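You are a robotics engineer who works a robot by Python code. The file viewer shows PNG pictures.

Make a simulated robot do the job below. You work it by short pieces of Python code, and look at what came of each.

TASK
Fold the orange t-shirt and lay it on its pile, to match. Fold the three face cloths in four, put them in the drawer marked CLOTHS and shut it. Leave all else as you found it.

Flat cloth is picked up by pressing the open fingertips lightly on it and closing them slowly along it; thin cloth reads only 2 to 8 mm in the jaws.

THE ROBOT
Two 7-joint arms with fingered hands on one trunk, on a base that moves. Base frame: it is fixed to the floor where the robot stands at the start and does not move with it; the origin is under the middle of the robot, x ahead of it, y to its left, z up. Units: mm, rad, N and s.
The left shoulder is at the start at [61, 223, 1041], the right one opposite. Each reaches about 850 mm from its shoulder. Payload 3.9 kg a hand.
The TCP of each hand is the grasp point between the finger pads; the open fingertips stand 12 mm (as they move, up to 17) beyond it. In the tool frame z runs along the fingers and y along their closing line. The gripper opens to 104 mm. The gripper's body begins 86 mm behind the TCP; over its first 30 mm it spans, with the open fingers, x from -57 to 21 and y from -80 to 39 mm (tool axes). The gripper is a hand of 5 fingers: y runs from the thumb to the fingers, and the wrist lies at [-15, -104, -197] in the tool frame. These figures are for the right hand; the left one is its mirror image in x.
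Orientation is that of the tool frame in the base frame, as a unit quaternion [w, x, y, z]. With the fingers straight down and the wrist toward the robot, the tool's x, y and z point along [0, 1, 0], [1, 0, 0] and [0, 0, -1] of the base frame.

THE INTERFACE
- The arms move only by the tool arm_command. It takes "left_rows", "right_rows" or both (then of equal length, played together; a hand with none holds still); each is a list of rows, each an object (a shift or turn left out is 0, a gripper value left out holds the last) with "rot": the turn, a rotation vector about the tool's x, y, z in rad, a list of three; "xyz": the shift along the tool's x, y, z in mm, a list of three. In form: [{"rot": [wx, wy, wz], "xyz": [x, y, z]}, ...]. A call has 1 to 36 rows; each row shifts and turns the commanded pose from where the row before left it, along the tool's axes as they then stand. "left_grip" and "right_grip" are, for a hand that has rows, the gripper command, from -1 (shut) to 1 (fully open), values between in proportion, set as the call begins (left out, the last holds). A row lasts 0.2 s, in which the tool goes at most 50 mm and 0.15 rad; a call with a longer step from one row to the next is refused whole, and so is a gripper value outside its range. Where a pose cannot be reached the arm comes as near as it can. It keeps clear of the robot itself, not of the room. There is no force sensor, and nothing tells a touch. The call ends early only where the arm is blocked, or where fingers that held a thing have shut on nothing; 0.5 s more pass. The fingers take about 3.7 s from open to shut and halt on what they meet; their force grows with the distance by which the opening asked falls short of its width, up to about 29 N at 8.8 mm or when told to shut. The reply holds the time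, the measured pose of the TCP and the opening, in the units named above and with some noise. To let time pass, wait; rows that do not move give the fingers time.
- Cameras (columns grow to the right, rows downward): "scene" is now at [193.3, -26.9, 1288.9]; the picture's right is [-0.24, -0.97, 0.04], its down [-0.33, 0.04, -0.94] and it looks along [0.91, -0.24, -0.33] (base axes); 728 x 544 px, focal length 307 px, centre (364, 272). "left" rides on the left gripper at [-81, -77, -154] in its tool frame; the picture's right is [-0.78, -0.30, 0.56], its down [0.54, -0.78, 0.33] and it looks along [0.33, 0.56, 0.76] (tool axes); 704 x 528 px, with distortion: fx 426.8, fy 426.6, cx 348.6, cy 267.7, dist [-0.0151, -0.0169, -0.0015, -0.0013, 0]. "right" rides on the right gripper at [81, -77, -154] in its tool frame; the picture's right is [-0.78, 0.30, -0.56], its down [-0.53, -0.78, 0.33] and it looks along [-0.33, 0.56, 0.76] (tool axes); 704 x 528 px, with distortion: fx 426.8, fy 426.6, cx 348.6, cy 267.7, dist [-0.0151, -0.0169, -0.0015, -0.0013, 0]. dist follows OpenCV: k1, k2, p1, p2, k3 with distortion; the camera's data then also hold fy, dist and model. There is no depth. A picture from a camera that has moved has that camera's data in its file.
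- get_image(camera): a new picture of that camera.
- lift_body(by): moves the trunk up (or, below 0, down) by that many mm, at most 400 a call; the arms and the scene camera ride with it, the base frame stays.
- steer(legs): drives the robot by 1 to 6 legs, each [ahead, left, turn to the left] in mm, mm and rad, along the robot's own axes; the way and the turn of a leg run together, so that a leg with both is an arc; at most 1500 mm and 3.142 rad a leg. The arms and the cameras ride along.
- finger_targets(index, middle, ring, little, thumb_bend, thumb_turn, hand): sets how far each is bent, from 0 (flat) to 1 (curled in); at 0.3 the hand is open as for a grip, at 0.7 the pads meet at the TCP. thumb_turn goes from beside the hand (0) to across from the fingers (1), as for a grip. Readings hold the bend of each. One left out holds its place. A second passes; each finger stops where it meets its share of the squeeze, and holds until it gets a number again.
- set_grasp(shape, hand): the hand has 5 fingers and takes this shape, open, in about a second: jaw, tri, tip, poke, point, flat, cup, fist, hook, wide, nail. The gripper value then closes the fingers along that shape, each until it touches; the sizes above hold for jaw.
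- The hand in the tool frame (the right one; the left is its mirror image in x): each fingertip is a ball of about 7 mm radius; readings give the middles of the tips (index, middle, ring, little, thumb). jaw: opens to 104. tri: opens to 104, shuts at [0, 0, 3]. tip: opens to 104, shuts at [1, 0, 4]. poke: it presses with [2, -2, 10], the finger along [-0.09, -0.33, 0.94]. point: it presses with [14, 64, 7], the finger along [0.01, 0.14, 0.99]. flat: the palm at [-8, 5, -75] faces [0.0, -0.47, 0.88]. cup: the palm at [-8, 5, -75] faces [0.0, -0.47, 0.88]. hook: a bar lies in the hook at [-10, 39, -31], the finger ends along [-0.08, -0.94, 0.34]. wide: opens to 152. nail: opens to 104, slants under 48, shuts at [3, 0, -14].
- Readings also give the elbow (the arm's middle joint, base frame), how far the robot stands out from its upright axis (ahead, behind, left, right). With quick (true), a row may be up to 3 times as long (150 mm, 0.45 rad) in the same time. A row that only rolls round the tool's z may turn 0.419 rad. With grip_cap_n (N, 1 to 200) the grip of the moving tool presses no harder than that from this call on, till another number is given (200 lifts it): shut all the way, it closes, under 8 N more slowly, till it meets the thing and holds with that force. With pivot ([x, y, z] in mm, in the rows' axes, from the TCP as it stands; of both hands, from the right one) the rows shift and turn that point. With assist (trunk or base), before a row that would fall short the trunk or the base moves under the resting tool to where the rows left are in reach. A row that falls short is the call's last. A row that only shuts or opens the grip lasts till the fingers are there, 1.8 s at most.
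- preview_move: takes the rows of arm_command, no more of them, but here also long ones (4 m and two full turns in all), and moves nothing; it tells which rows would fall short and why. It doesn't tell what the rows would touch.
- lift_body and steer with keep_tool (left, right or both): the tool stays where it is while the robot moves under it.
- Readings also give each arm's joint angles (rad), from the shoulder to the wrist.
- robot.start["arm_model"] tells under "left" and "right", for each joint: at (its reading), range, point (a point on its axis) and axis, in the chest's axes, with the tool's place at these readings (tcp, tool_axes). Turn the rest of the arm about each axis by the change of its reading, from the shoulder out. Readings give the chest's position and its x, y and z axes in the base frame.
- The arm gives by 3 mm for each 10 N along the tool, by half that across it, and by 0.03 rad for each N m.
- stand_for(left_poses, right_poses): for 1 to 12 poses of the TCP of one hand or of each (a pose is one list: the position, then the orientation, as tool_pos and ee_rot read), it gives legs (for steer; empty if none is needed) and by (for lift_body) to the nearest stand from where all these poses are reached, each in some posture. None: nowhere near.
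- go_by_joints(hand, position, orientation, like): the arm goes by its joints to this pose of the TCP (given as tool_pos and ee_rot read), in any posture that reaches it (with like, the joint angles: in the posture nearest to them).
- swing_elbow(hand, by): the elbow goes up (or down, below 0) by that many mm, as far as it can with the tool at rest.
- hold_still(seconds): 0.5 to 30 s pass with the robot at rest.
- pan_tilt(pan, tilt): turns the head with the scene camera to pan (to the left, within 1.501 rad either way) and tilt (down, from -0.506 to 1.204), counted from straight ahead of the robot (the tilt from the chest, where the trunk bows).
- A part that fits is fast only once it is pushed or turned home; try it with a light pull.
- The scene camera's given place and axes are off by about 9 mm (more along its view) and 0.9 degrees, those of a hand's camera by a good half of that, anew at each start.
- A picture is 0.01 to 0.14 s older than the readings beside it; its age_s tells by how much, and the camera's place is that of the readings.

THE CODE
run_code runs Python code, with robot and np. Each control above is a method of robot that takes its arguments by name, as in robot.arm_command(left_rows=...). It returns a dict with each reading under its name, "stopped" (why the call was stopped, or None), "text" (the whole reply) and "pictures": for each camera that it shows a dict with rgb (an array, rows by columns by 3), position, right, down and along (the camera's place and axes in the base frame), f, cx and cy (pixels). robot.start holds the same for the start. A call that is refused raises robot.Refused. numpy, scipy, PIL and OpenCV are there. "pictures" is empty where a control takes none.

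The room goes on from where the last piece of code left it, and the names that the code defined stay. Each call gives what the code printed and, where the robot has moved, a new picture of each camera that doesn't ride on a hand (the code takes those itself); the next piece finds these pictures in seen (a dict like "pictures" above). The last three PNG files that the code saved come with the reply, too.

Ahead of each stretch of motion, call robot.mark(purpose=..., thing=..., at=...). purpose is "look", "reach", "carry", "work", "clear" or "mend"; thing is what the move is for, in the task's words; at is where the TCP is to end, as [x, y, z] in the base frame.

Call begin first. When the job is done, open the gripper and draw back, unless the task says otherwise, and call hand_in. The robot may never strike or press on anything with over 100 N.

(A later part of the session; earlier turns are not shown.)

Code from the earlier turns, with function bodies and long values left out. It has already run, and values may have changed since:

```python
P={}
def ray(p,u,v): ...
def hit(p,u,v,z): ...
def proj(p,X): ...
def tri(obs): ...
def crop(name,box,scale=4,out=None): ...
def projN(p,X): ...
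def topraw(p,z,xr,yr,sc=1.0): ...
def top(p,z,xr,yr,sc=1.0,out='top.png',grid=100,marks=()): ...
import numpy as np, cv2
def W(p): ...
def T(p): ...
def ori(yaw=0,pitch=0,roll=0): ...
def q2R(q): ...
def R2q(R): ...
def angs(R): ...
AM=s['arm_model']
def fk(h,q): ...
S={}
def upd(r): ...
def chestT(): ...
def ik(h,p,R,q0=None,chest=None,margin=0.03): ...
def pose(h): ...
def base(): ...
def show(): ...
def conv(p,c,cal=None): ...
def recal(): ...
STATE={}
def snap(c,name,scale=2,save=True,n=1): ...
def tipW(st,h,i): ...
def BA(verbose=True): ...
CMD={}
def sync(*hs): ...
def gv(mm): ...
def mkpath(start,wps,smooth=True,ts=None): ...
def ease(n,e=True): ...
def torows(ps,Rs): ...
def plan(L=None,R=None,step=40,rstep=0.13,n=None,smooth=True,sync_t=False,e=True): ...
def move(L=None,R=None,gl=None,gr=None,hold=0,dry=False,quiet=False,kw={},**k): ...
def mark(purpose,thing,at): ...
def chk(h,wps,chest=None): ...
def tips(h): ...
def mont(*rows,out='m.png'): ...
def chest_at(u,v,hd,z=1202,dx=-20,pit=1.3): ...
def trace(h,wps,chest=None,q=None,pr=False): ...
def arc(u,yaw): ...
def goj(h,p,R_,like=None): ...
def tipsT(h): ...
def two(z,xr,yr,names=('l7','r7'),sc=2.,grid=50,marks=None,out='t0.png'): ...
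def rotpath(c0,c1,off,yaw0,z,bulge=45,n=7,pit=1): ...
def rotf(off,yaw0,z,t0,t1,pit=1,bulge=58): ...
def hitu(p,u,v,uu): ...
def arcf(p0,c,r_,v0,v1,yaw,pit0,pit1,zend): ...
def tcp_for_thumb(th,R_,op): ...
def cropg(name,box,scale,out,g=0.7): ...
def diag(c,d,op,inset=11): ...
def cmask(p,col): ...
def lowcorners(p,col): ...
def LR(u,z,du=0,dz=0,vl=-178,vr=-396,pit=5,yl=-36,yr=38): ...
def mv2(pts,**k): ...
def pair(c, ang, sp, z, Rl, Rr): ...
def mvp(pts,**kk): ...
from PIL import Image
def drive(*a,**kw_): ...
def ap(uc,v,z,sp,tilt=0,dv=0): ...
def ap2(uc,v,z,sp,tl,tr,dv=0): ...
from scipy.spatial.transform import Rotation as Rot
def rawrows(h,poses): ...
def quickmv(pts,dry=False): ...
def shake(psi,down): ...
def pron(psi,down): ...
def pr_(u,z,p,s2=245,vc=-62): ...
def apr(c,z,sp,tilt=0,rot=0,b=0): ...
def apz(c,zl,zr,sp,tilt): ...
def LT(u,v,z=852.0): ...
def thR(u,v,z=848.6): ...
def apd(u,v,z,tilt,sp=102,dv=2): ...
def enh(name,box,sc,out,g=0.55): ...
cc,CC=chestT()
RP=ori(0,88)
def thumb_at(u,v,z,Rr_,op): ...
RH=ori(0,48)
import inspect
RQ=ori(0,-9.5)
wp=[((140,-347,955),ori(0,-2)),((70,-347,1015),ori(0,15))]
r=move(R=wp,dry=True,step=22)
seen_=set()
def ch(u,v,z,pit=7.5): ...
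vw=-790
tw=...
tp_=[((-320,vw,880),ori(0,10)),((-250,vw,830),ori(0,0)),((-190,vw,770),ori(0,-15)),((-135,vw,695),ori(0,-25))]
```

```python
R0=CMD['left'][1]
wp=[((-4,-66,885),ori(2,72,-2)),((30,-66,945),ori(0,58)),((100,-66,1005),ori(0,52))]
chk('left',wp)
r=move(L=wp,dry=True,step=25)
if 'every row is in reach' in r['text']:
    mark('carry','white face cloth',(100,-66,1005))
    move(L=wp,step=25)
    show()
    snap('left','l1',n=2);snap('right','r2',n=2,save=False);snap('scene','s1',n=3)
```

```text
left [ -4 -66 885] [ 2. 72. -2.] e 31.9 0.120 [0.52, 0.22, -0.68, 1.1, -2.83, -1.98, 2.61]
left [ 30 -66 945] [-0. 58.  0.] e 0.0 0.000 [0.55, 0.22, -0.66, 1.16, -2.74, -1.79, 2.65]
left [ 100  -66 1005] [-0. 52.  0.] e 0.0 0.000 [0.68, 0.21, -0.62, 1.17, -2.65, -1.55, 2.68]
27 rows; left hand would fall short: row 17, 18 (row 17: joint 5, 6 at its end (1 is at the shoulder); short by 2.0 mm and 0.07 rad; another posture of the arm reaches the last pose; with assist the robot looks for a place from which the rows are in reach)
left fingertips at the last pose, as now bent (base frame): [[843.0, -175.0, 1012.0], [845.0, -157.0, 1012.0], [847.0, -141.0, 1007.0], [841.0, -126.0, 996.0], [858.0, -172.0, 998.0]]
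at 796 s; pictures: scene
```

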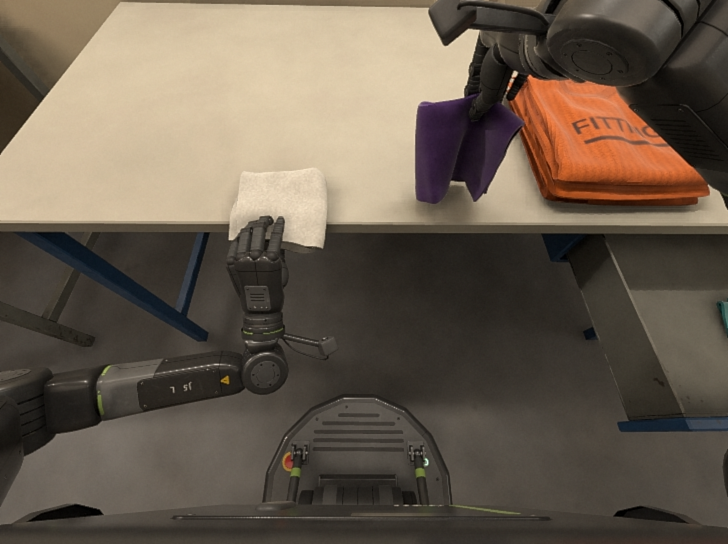

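```python
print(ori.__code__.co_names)
R0=np.array([[0,1,0],[1,0,0],[0,0,-1]],float).T
print(np.abs(ori(0,88)-RP).max(),np.abs(ori(0,48)-RH).max(),np.abs(ori(0,-9.5)-RQ).max())
# names used by helpers, so that I do not overwrite them
used=set()
import types
for k,f in list(globals().items()):
    if isinstance(f,types.FunctionType) and f.__globals__ is globals():
        def rec(c):
            used.update(n for n in c.co_names if n in globals() and not isinstance(globals()[n],(types.FunctionType,types.ModuleType)))
            for cc in c.co_consts:
                if isinstance(cc,types.CodeType): rec(cc)
        rec(f.__code__)
print(sorted(used))
print(angs(pose('left')[1]),angs(pose('right')[1]))
wp=[((-4,-66,885),ori(2,72,-2)),((30,-66,945),ori(0,58)),((100,-66,1005),ori(0,52))]
chk('left',wp)
r=move(L=wp,dry=True,step=25)
```

```text
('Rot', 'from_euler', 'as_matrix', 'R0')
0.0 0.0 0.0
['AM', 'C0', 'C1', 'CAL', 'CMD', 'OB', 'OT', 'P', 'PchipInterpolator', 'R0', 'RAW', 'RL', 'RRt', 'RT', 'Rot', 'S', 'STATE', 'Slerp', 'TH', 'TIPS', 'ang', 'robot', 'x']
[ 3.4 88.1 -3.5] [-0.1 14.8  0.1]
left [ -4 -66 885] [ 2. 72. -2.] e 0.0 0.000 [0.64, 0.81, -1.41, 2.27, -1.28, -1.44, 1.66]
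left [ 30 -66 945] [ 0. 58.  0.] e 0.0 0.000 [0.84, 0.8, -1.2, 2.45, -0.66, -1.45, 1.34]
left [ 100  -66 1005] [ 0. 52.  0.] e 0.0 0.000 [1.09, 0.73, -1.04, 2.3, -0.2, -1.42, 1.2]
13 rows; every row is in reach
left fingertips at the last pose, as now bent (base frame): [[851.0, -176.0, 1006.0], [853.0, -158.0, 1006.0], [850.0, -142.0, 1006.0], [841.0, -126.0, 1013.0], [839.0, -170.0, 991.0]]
at 796 s; pictures: scene
```

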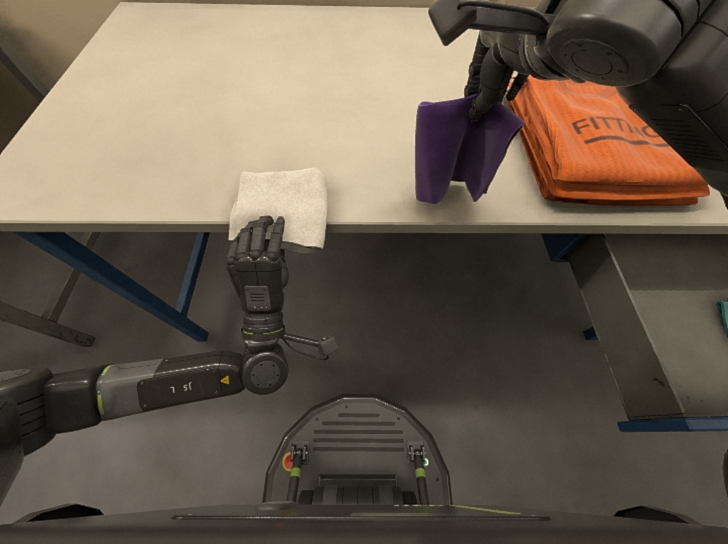

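```python
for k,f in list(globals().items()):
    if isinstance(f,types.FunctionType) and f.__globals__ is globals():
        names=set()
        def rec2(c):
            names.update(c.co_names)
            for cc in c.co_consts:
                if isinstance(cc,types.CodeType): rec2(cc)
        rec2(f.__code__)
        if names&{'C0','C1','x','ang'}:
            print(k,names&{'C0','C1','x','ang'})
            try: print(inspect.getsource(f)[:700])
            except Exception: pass
```

```text
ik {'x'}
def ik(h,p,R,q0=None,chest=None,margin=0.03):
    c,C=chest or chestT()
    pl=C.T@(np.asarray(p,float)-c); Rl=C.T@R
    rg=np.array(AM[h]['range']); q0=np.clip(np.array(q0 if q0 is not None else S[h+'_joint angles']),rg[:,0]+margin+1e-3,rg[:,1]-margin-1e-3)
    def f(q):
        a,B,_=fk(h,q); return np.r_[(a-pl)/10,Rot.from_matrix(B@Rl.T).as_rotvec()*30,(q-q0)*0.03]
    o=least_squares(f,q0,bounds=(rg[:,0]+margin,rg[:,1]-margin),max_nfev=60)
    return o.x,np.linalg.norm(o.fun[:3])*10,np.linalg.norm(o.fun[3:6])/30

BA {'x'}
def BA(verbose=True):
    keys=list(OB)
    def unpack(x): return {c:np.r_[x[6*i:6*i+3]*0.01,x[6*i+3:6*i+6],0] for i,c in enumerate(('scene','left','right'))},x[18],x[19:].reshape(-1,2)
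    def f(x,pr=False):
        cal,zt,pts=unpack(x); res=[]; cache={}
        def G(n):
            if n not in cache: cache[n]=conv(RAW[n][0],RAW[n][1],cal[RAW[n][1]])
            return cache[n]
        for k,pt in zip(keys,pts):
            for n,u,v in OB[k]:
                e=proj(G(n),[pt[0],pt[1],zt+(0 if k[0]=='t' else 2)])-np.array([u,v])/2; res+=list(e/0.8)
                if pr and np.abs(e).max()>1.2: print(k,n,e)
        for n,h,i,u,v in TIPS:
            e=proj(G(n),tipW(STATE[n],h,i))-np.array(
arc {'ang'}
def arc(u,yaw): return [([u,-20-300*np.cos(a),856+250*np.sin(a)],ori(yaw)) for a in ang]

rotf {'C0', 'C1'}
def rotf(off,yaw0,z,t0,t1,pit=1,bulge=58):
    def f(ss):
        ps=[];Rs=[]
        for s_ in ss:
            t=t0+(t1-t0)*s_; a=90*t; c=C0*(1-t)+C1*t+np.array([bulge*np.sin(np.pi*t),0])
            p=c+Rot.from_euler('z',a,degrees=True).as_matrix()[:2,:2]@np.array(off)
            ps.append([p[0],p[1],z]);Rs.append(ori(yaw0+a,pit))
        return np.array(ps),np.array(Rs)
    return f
at 796 s; pictures: none, as the robot has not moved
```

```python
mark('carry','white face cloth',(100,-66,1005))
move(L=wp,step=25)
show()
snap('left','l1',n=2);snap('right','r2',n=2,save=False);snap('scene','s1',n=3)
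```

```text
left 13 rows [ 100.2  -66.7 1004.7] [-0.  51.9  0.1] err [ 0.2 -0.7 -0.3] open 0.0
left [ 100.2  -66.7 1004.7] [-0.  51.9  0.1] open 0.0 q [1.08, 0.72, -1.01, 2.31, -0.2, -1.42, 1.18] elb [-187.8  223.6  938. ]
right [  69.7 -347.  1016. ] [-0.2 15.1  0.1] open 0.0 q [1.5, 0.7, -0.98, 2.13, 0.78, -1.74, 1.1] elb [-146.2 -623.6 1040. ]
base [-450.5 -200.5   -0.3] chest [-442.  -202.  1084.7] pitch 7.5 trunk [-202.0, 190.0] t 799.6 None
at 801 s; pictures: scene, l1.png, s1.png
```

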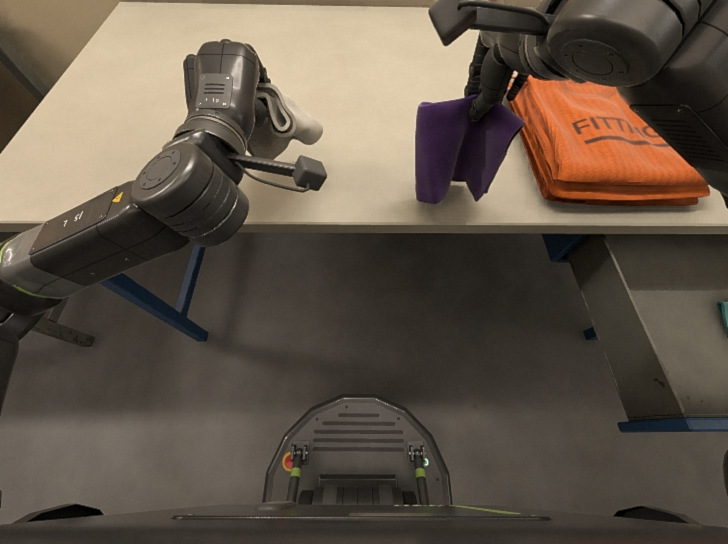

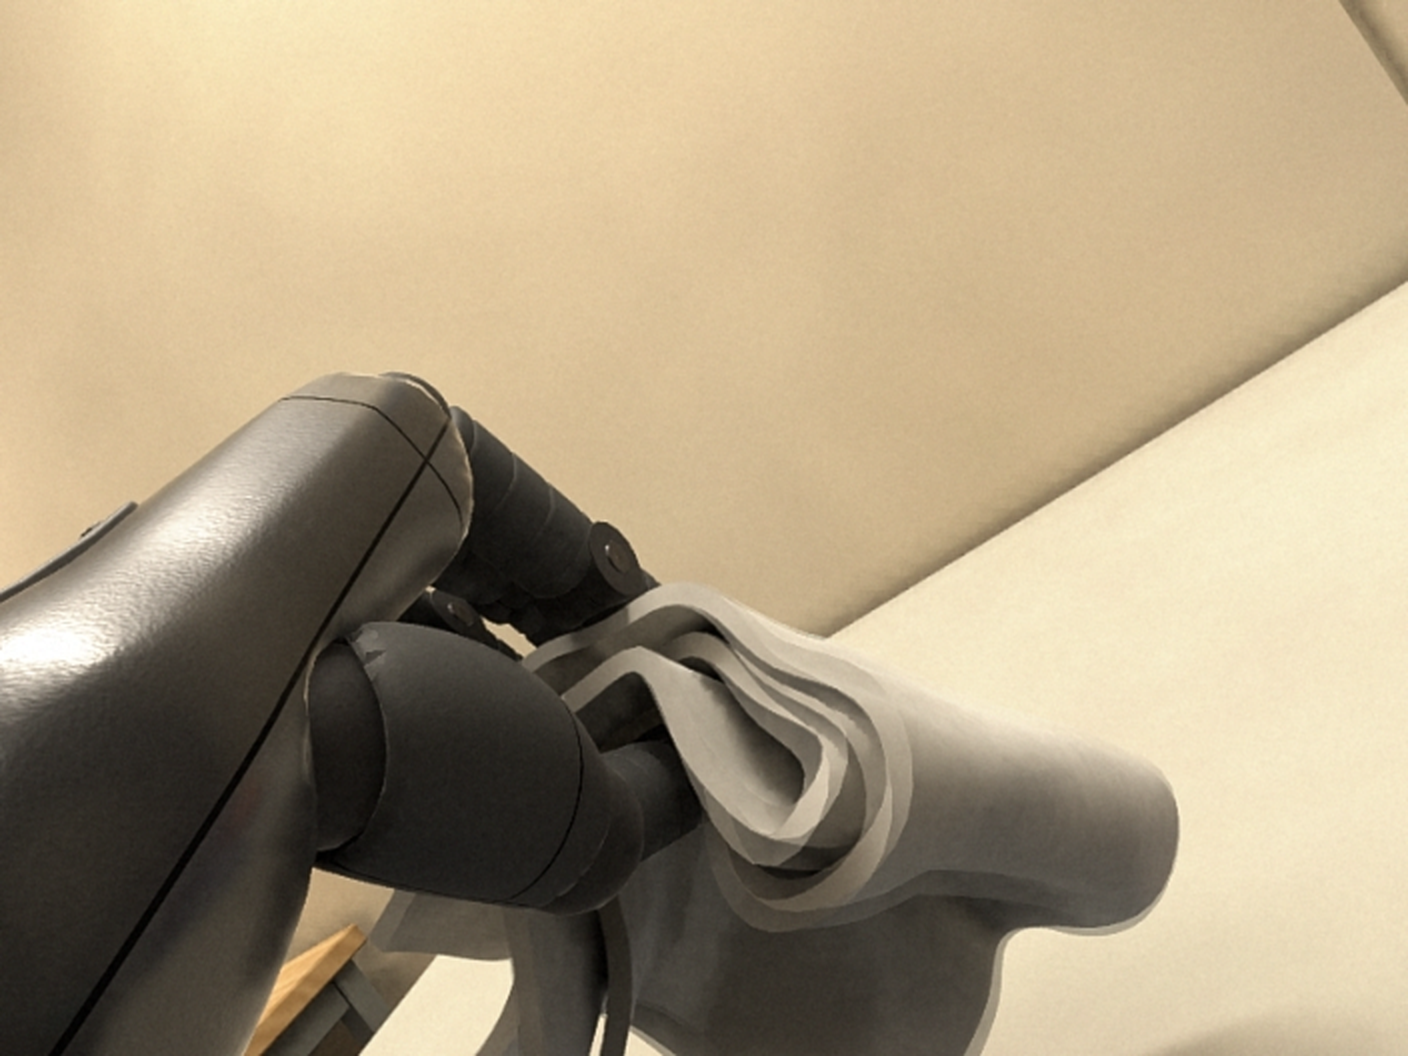

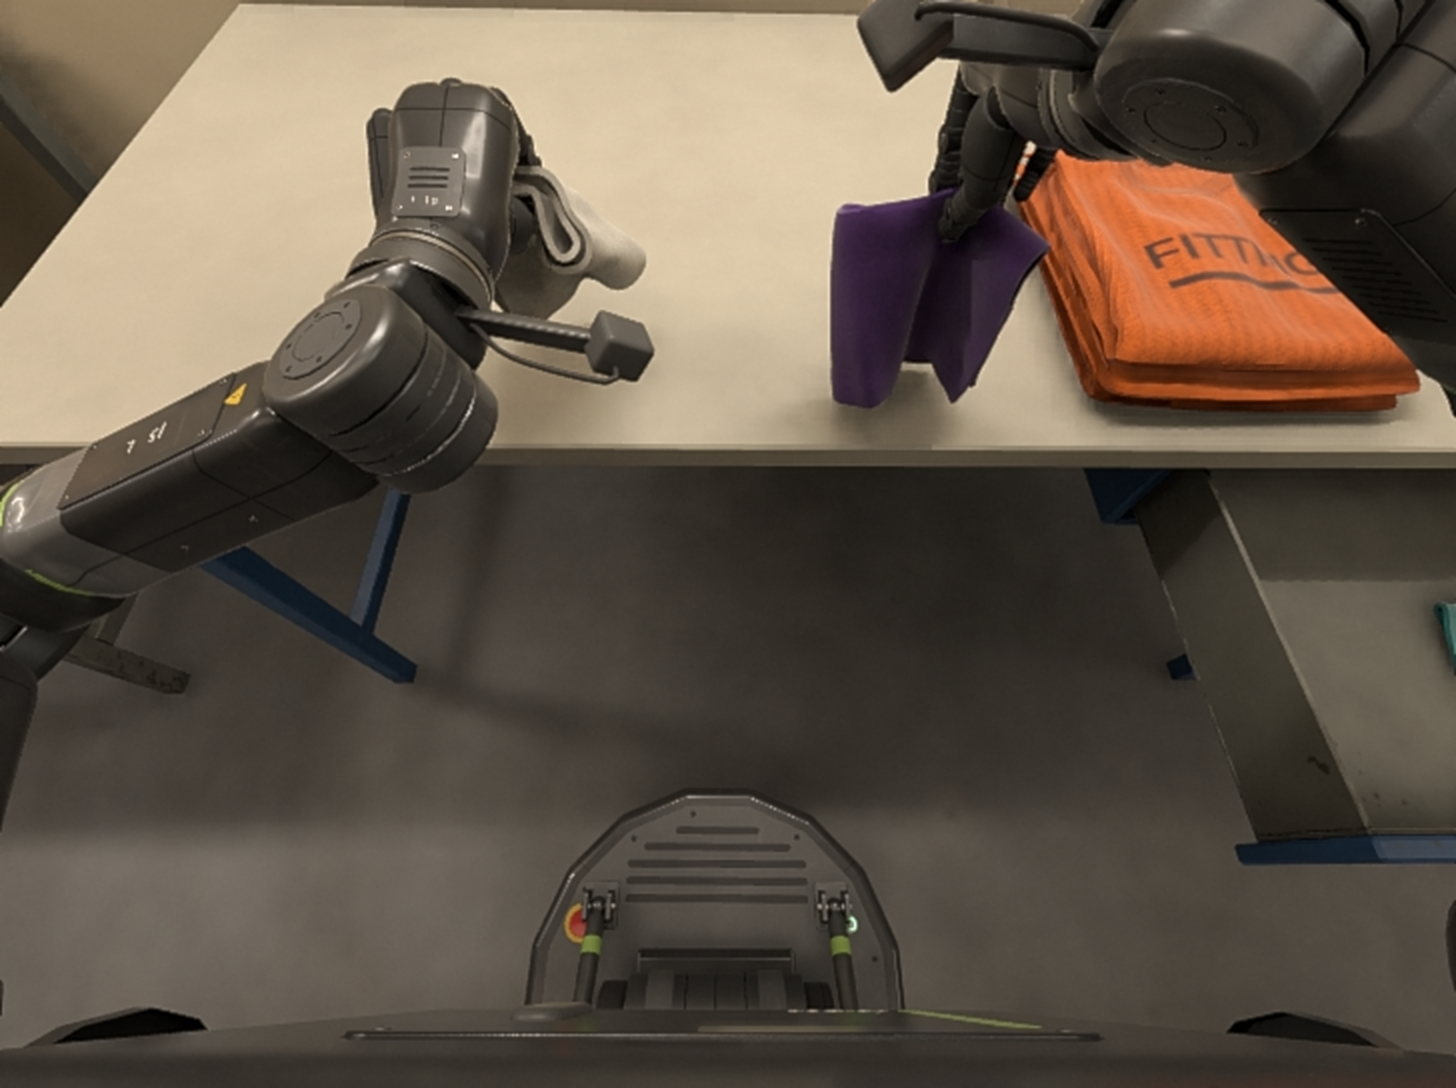

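```python
b_=base(); hd_=np.radians(b_[2]); Rb_=np.array([[np.cos(hd_),np.sin(hd_)],[-np.sin(hd_),np.cos(hd_)]])
l1_=Rb_@(np.array([-678,-320])-b_[:2]); l2_=Rb_@np.array([0,-510.])
mark('carry','white and purple face cloths',(-128,-696,1005))
upd(robot.steer(legs=[[float(l1_[0]),float(l1_[1]),0.],[float(l2_[0]),float(l2_[1]),0.]]));sync()
show()
snap('scene','s1',n=3);snap('left','l1',n=2,save=False);snap('right','r2',n=2,save=False)
mont(('l1','r2'))
```

```text
left [-124.7 -684.5 1004.8] [ 0.2 51.8  0.1] open 0.0 q [1.08, 0.72, -1.01, 2.31, -0.2, -1.42, 1.18] elb [-413.8 -395.2  939. ]
right [-154.2 -965.9 1015.7] [ 0.1 15.   0.1] open 0.0 q [1.5, 0.7, -0.98, 2.13, 0.78, -1.74, 1.1] elb [ -370.2 -1242.2  1040. ]
base [-673.3 -822.5   -0.4] chest [-666.4 -822.  1084.7] pitch 7.5 trunk [-201.0, 190.0] t 806.0 None
at 808 s; pictures: scene, s1.png, m.png
```

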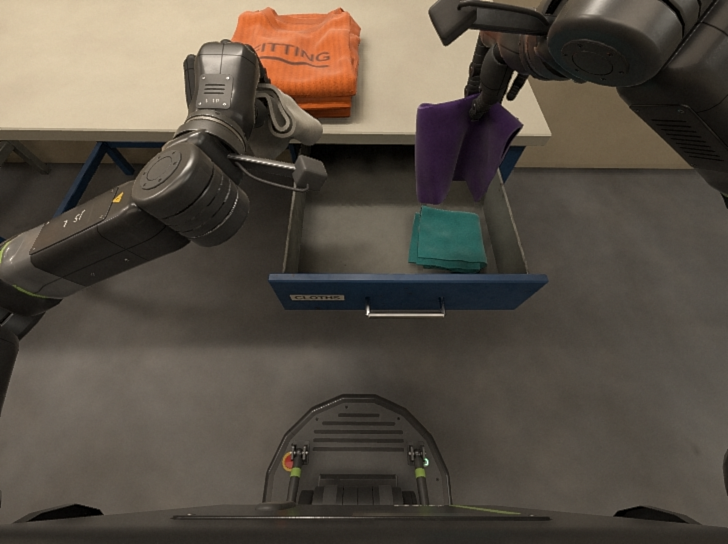

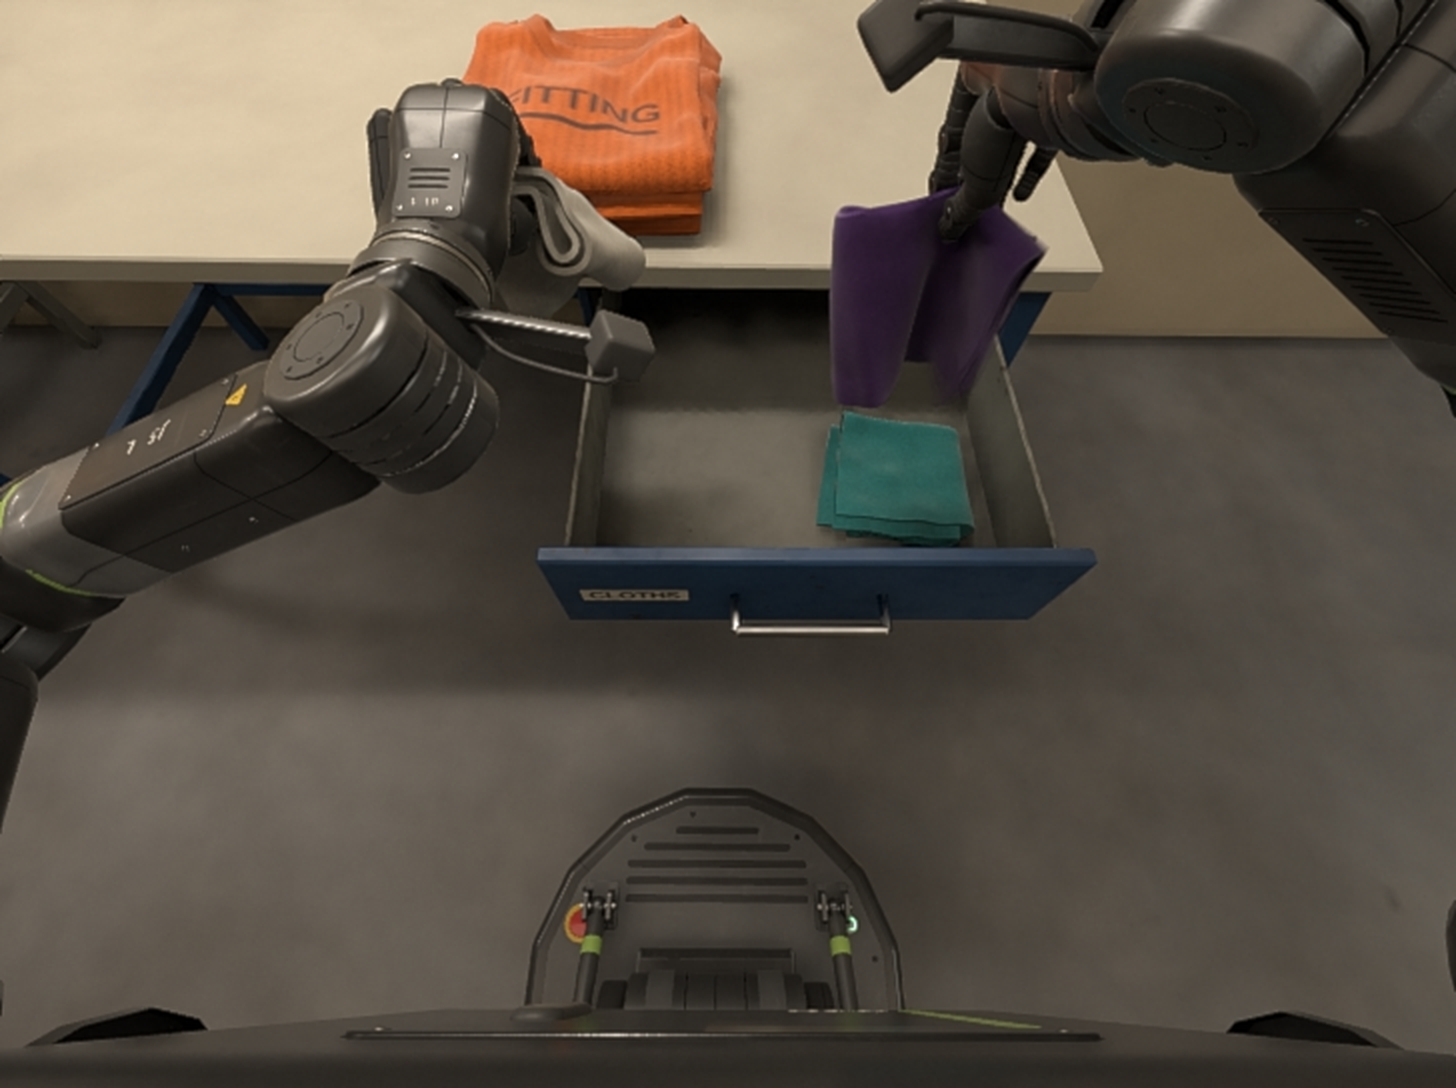

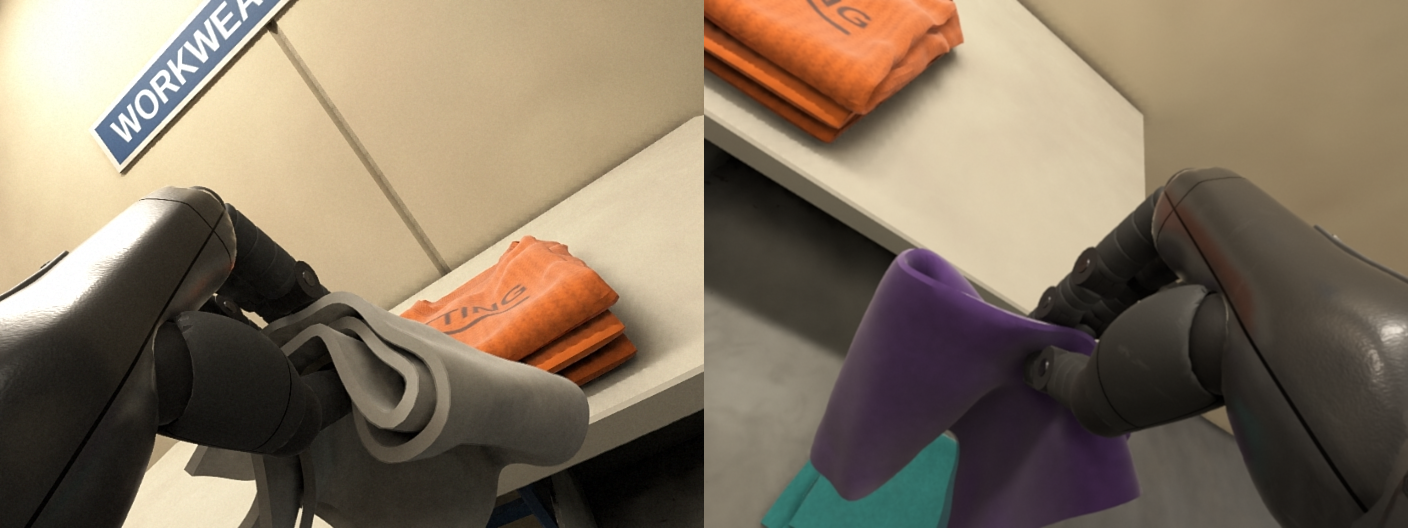

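```python
p=P['s1']
print('front top corners',hit(p,539/2,549/2,788).round(),hit(p,1093/2,549/2,788).round(),hit(p,538/2,561/2,788).round())
print('left wall top',hit(p,568/2,545/2,772).round(),hit(p,585/2,390/2,772).round(),'right',hit(p,1054/2,545/2,772).round())
print('left floor',hit(p,599/2,545/2,672).round(),hit(p,612/2,390/2,672).round())
print('teal',[hit(p,x/2,y/2,682).round().tolist() for x,y in[(817,524),(830,427),(955,428),(973,525)]])
print('table edge',hit(p,750/2,265/2,842).round(),hit(p,1100/2,268/2,842).round())
print('bar',hit(p,735/2,630/2,722).round(),hit(p,888/2,630/2,722).round())
vL=-788
wpA=[((-100,-750,930),ori(0,52)),((-62,vL,835),ori(0,52))]
wpB=[((-52,vL,792),ori(0,45)),((-80,vL,772),ori(0,40)),((-112,vL,752),ori(0,33)),((-138,vL,730),ori(0,26)),((-156,vL,708),ori(0,19))]
r=move(L=wpA+wpB,dry=True)
q=None
for p_,R_ in wpA+wpB:
    q,e,er=ik('left',p_,R_,q); a,B,pts=fk('left',q); c,C=chestT()
    print(p_,[(c+C@np.array(x_)).round().tolist() for x_ in (pts[3],pts[5])])
```

```text
front top corners [-289. -664.  788.] [ -283. -1149.   788.] [-300. -665.  788.]
left wall top [-276. -684.  772.] [ -94. -679.  772.] right [ -271. -1125.   772.]
left floor [-223. -690.  672.] [  -3. -684.  672.]
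teal [[-199.0, -926.0, 682.0], [-65.0, -951.0, 682.0], [-64.0, -1101.0, 682.0], [-198.0, -1098.0, 682.0]]
table edge [  14. -848.  842.] [   18. -1211.   842.]
bar [-337. -835.  722.] [-336. -978.  722.]
13 rows; every row is in reach
left fingertips at the last pose, as now bent (base frame): [[509.0, -861.0, 704.0], [511.0, -844.0, 704.0], [508.0, -827.0, 708.0], [506.0, -813.0, 720.0], [490.0, -854.0, 699.0]]
(-100, -750, 930) [[-400.0, -452.0, 895.0], [-320.0, -735.0, 969.0]]
(-62, -788, 835) [[-402.0, -495.0, 866.0], [-282.0, -773.0, 874.0]]
(-52, -788, 792) [[-401.0, -502.0, 863.0], [-265.0, -773.0, 858.0]]
(-80, -788, 772) [[-410.0, -496.0, 857.0], [-287.0, -773.0, 856.0]]
(-112, -788, 752) [[-418.0, -491.0, 852.0], [-307.0, -773.0, 861.0]]
(-138, -788, 730) [[-424.0, -489.0, 848.0], [-318.0, -773.0, 862.0]]
(-156, -788, 708) [[-426.0, -490.0, 845.0], [-319.0, -773.0, 861.0]]
at 809 s; pictures: scene
```

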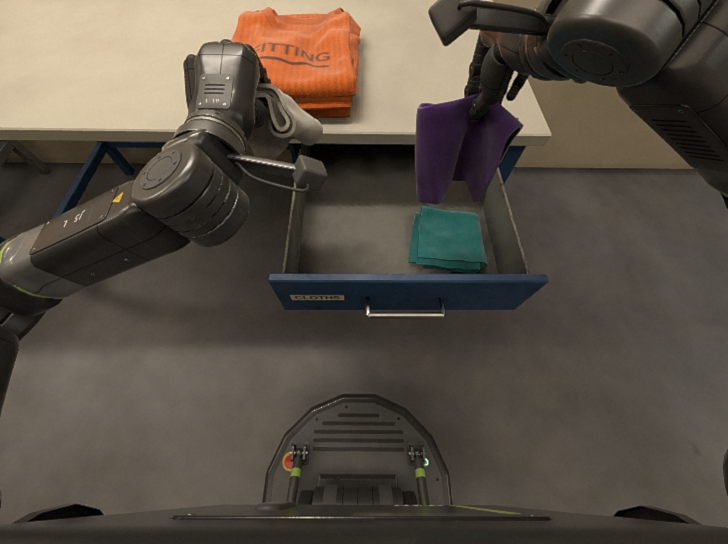

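```python
print(tri([(P['s1'],638/2,272/2),(P['l1'],578,445)]))
print(tri([(P['s1'],560/2,270/2),(P['l1'],400,455)]))
print(pose('left')[0])
```

```text
(array([ 122.2, -712.4,  747.4]), [3.2334855738882378, 3.2334855738882133])
(array([-184.2, -711.5,  984.8]), [1.7154380348946876, 1.7154380348946738])
[-124.7 -684.5 1004.8]
at 809 s; pictures: none, as the robot has not moved
```

```python
n_=np.array([-165,-716,972.])
for z in(940,920,900,880,860):
    a=hit(P['s1'],638/2,272/2,z);b=hit(P['l1'],578,445,z); print(z,a.round(),round(np.linalg.norm(a-n_)),b.round(),round(np.linalg.norm(b-n_)))
for z in(990,975,960): print(hit(P['s1'],560/2,270/2,z).round(),hit(P['l1'],400,455,z).round())
```

```text
940 [-125. -755.  940.] 64 [-149. -748.  940.] 48
920 [-100. -751.  920.] 90 [-121. -744.  920.] 74
900 [ -74. -747.  900.] 120 [ -92. -740.  900.] 105
880 [ -48. -743.  880.] 151 [ -64. -736.  880.] 138
860 [ -23. -739.  860.] 182 [ -36. -732.  860.] 172
[-189. -714.  990.] [-197. -717.  990.]
[-169. -708.  975.] [-169. -701.  975.]
[-150. -702.  960.] [-141. -686.  960.]
at 809 s; pictures: none, as the robot has not moved
```

```python
wpA=[((-100,-750,930),ori(0,50)),((-58,vL,838),ori(0,48))]
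wpR=[((-190,-1020,1005),ori(0,15)),((-215,-1040,990),ori(0,15))]
r=move(L=wpA,R=wpR,dry=True,step=32)
if 'every row is in reach' in r['text']:
    mark('carry','white face cloth',(-58,vL,838))
    move(L=wpA,R=wpR,step=32)
    show()
    snap('scene','s1',n=2);snap('left','l1',save=False);snap('right','r2',save=False)
    mont(('l1','r2'))
```

```text
8 rows; every row is in reach
left fingertips at the last pose, as now bent (base frame): [[607.0, -873.0, 838.0], [609.0, -856.0, 838.0], [605.0, -839.0, 839.0], [598.0, -824.0, 847.0], [593.0, -867.0, 824.0]]
right fingertips at the last pose, as now bent (base frame): [[419.0, -1091.0, 987.0], [417.0, -1110.0, 985.0], [410.0, -1125.0, 990.0], [407.0, -1139.0, 1002.0], [403.0, -1097.0, 984.0]]
left 8 rows [ -58.  -787.7  838.5] [-0.  48.3  0.1] err [0.  0.3 0.5] open 0.0
right 8 rows [ -215.2 -1039.9   989.8] [ 0.  15.   0.2] err [-0.2  0.1 -0.2] open 0.0
left [ -58.  -787.7  838.5] [-0.  48.3  0.1] open 0.0 q [0.94, 0.38, -1.23, 1.75, -0.56, -1.22, 1.42] elb [-397.6 -495.   870. ]
right [ -215.2 -1039.9   989.8] [ 0.  15.   0.2] open 0.0 q [1.36, 1.03, -0.86, 2.39, 0.88, -1.64, 1.11] elb [ -453.7 -1317.8  1031. ]
base [-673.4 -822.6   -0.4] chest [-666.5 -822.8 1084.4] pitch 7.5 trunk [-201.0, 190.0] t 811.5 None
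at 812 s; pictures: scene, s1.png, m.png
```

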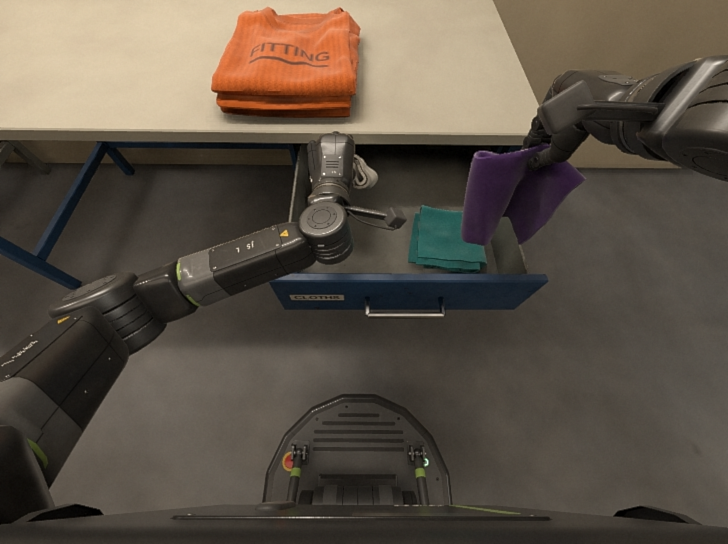

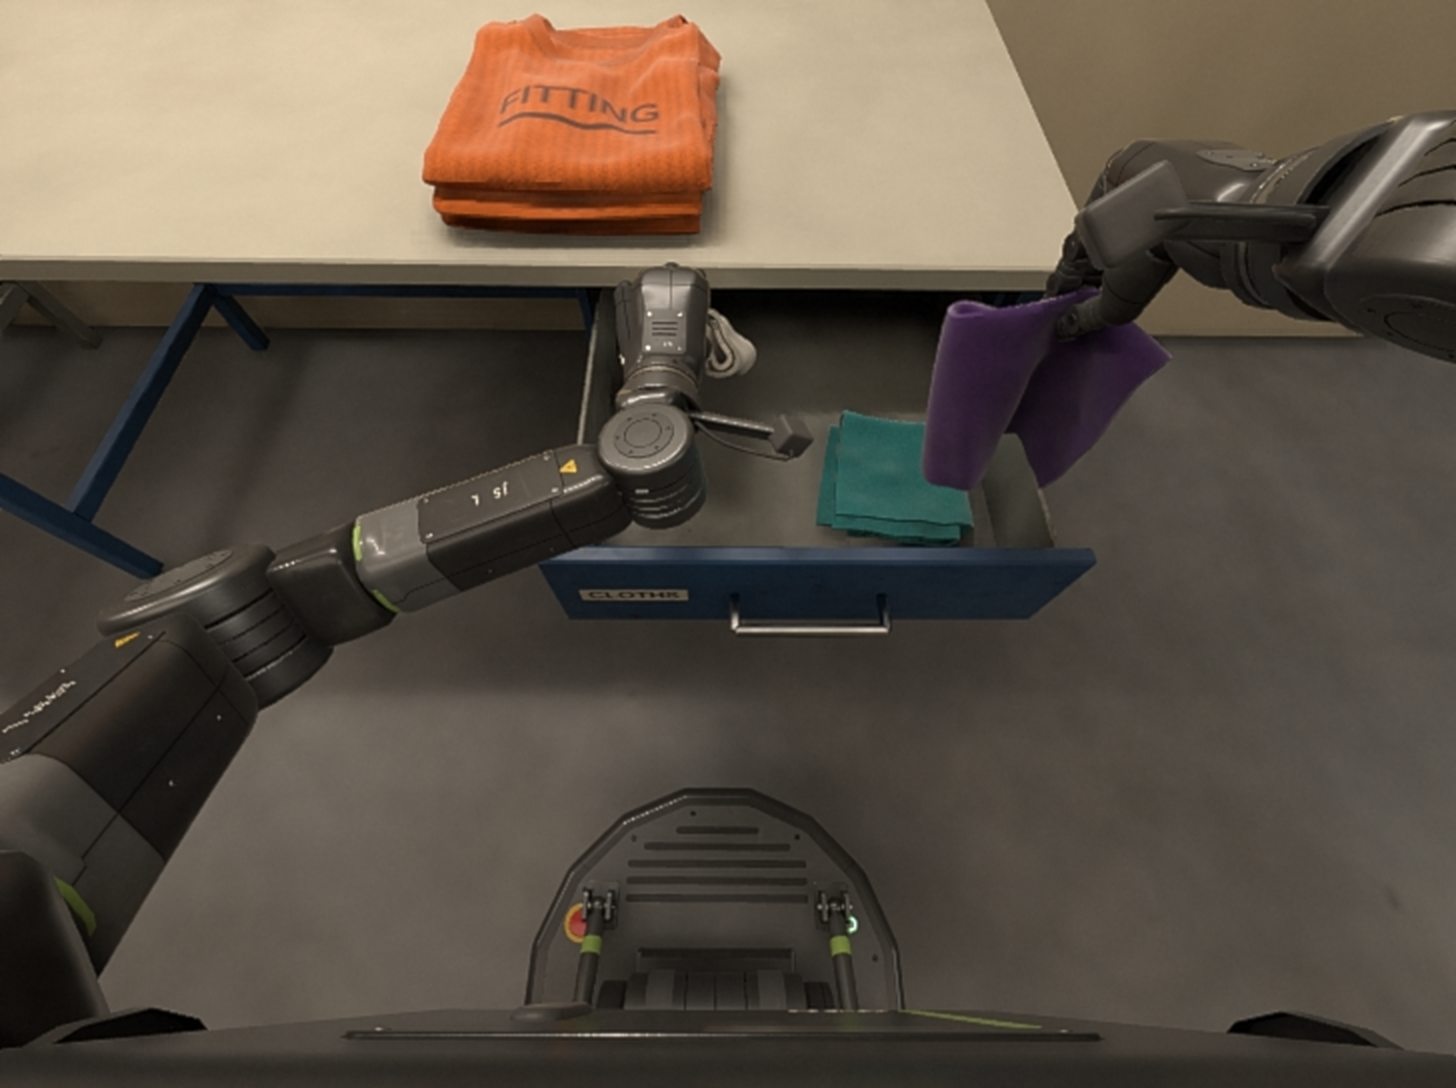

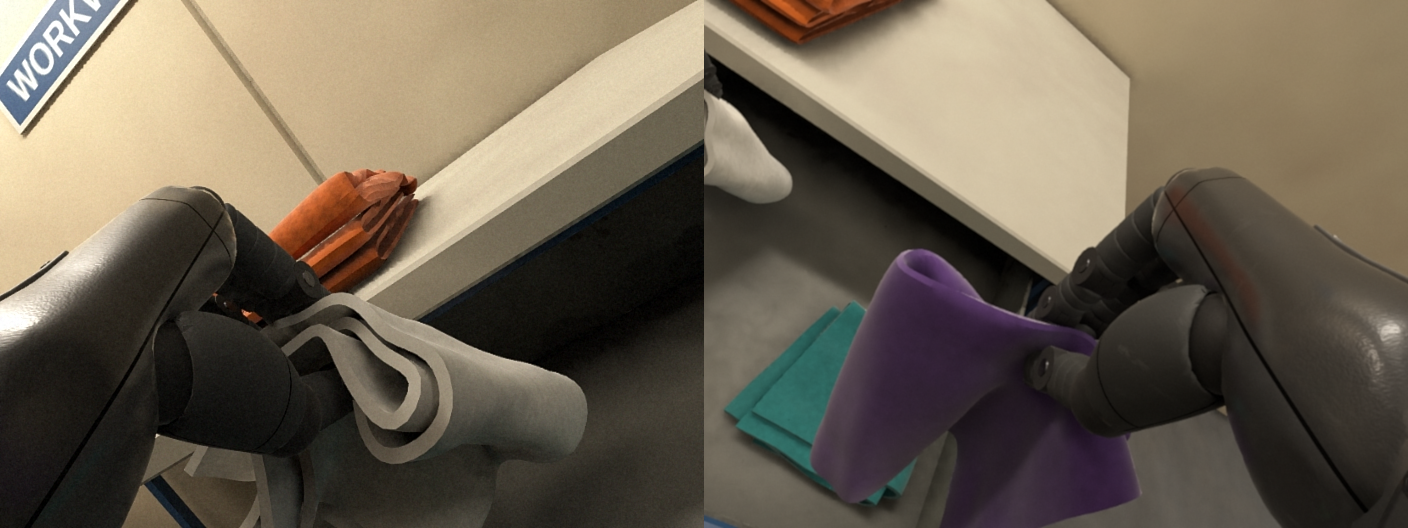

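```python
wpB=[((-52,vL,812),ori(0,44)),((-66,vL,790),ori(0,40)),((-92,vL,768),ori(0,35)),((-118,vL,748),ori(0,30)),((-142,vL,728),ori(0,24)),((-158,vL,710),ori(0,18))]
r=move(L=wpB,dry=True,step=36)
if 'every row is in reach' in r['text']:
    mark('carry','white face cloth',(-158,vL,710))
    move(L=wpB,step=36)
    show()
    snap('scene','s1',n=3,save=False);snap('left','l1',n=2);snap('right','r2',n=2,save=False)
    enh('s1',(260,130,460,300),5,'c.png',0.7)
```

```text
7 rows; every row is in reach
left fingertips at the last pose, as now bent (base frame): [[507.0, -861.0, 706.0], [509.0, -843.0, 706.0], [505.0, -827.0, 710.0], [504.0, -813.0, 722.0], [488.0, -854.0, 701.0]]
left 7 rows [-158.2 -787.5  710.4] [-0.1 18.1 -0. ] err [-0.2  0.5  0.4] open 0.0
left [-158.2 -787.5  710.4] [-0.1 18.1 -0. ] open 0.0 q [0.81, 0.4, -1.23, 1.84, -0.14, -1.38, 1.28] elb [-428.5 -489.7  844. ]
right [ -215.2 -1039.9   989.8] [ 0.  15.   0.2] open 0.0 q [1.36, 1.03, -0.86, 2.39, 0.88, -1.64, 1.1] elb [ -453.7 -1317.8  1030. ]
base [-673.4 -822.6   -0.4] chest [-666.7 -822.8 1084.4] pitch 7.5 trunk [-201.0, 190.0] t 814.1 None
at 814 s; pictures: scene, l1.png, c.png
```

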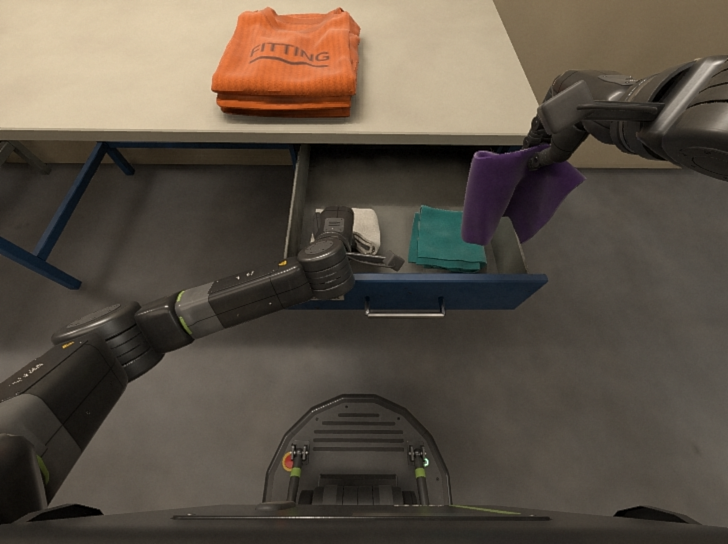

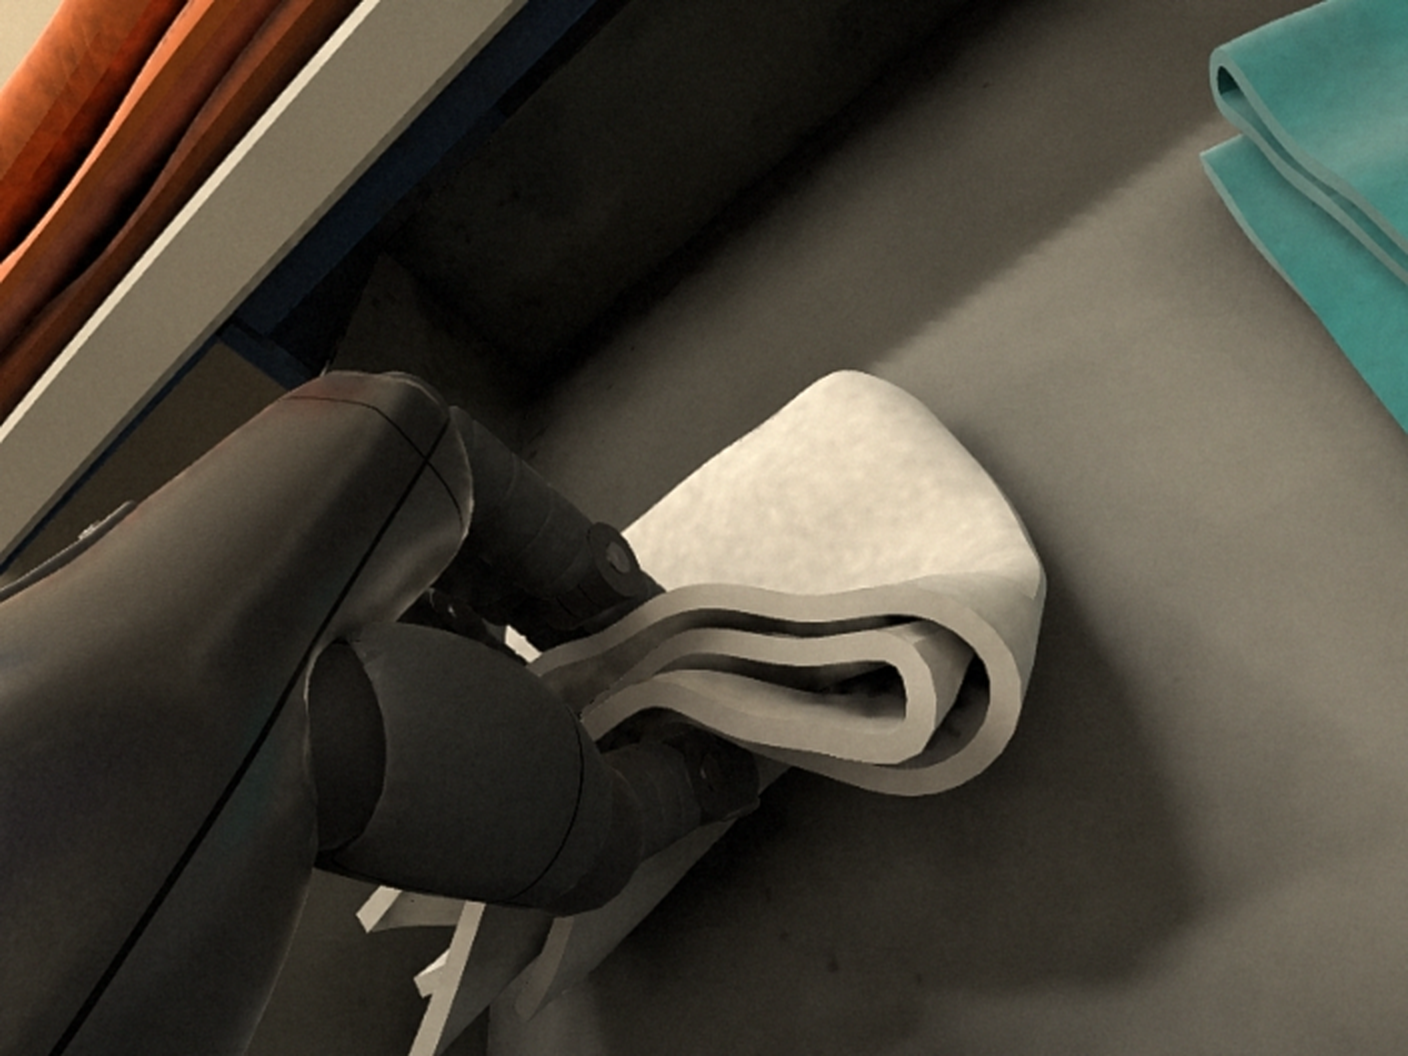

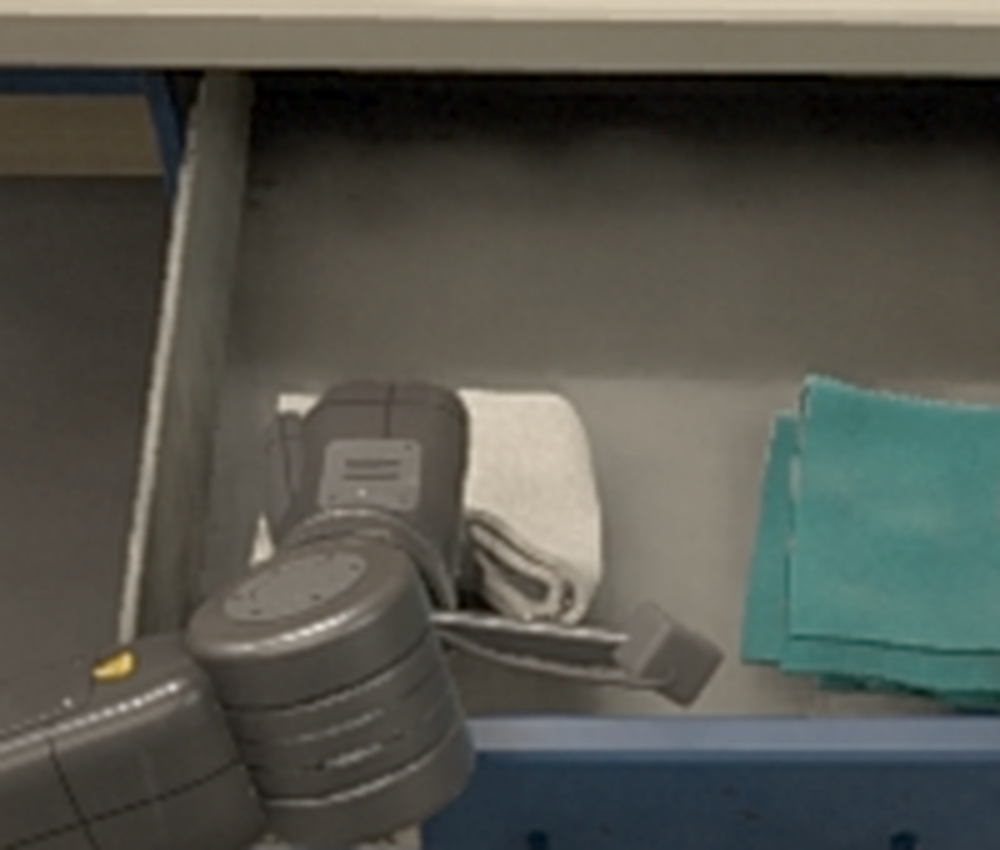

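```python
mark('clear','white face cloth',(-180,vL,780))
move(L=[((-167,vL,709),ori(0,14))],gl=64,n=9,e=False)
snap('left','l0',save=False)
move(L=[((-183,vL,730),ori(0,8)),((-180,vL,780),ori(0,10))],step=22)
show()
snap('scene','s1',n=3,save=False);snap('left','l1',n=2)
enh('s1',(260,130,460,300),5,'c.png',0.7)
Image.fromarray(P['l0']['rgb']).save('l0.png')
```

```text
left 9 rows [-167.1 -787.4  709.2] [-0.2 14.2  0.1] err [-0.1  0.6  0.2] open 62.8
left 6 rows [-179.6 -787.3  780.5] [-0.2 10.   0.1] err [0.4 0.7 0.5] open 62.8
left [-179.6 -787.3  780.5] [-0.2 10.   0.1] open 62.8 q [0.92, 0.38, -1.12, 2.0, 0.13, -1.64, 1.16] elb [-400.7 -494.4  868. ]
right [ -215.2 -1040.    989.7] [ 0.1 15.   0.1] open 0.0 q [1.36, 1.03, -0.86, 2.39, 0.88, -1.64, 1.1] elb [ -453.7 -1317.8  1030. ]
base [-673.4 -822.6   -0.4] chest [-666.6 -822.8 1084.3] pitch 7.5 trunk [-201.0, 190.0] t 818.4 None
at 818 s; pictures: scene, l1.png, c.png, l0.png
```

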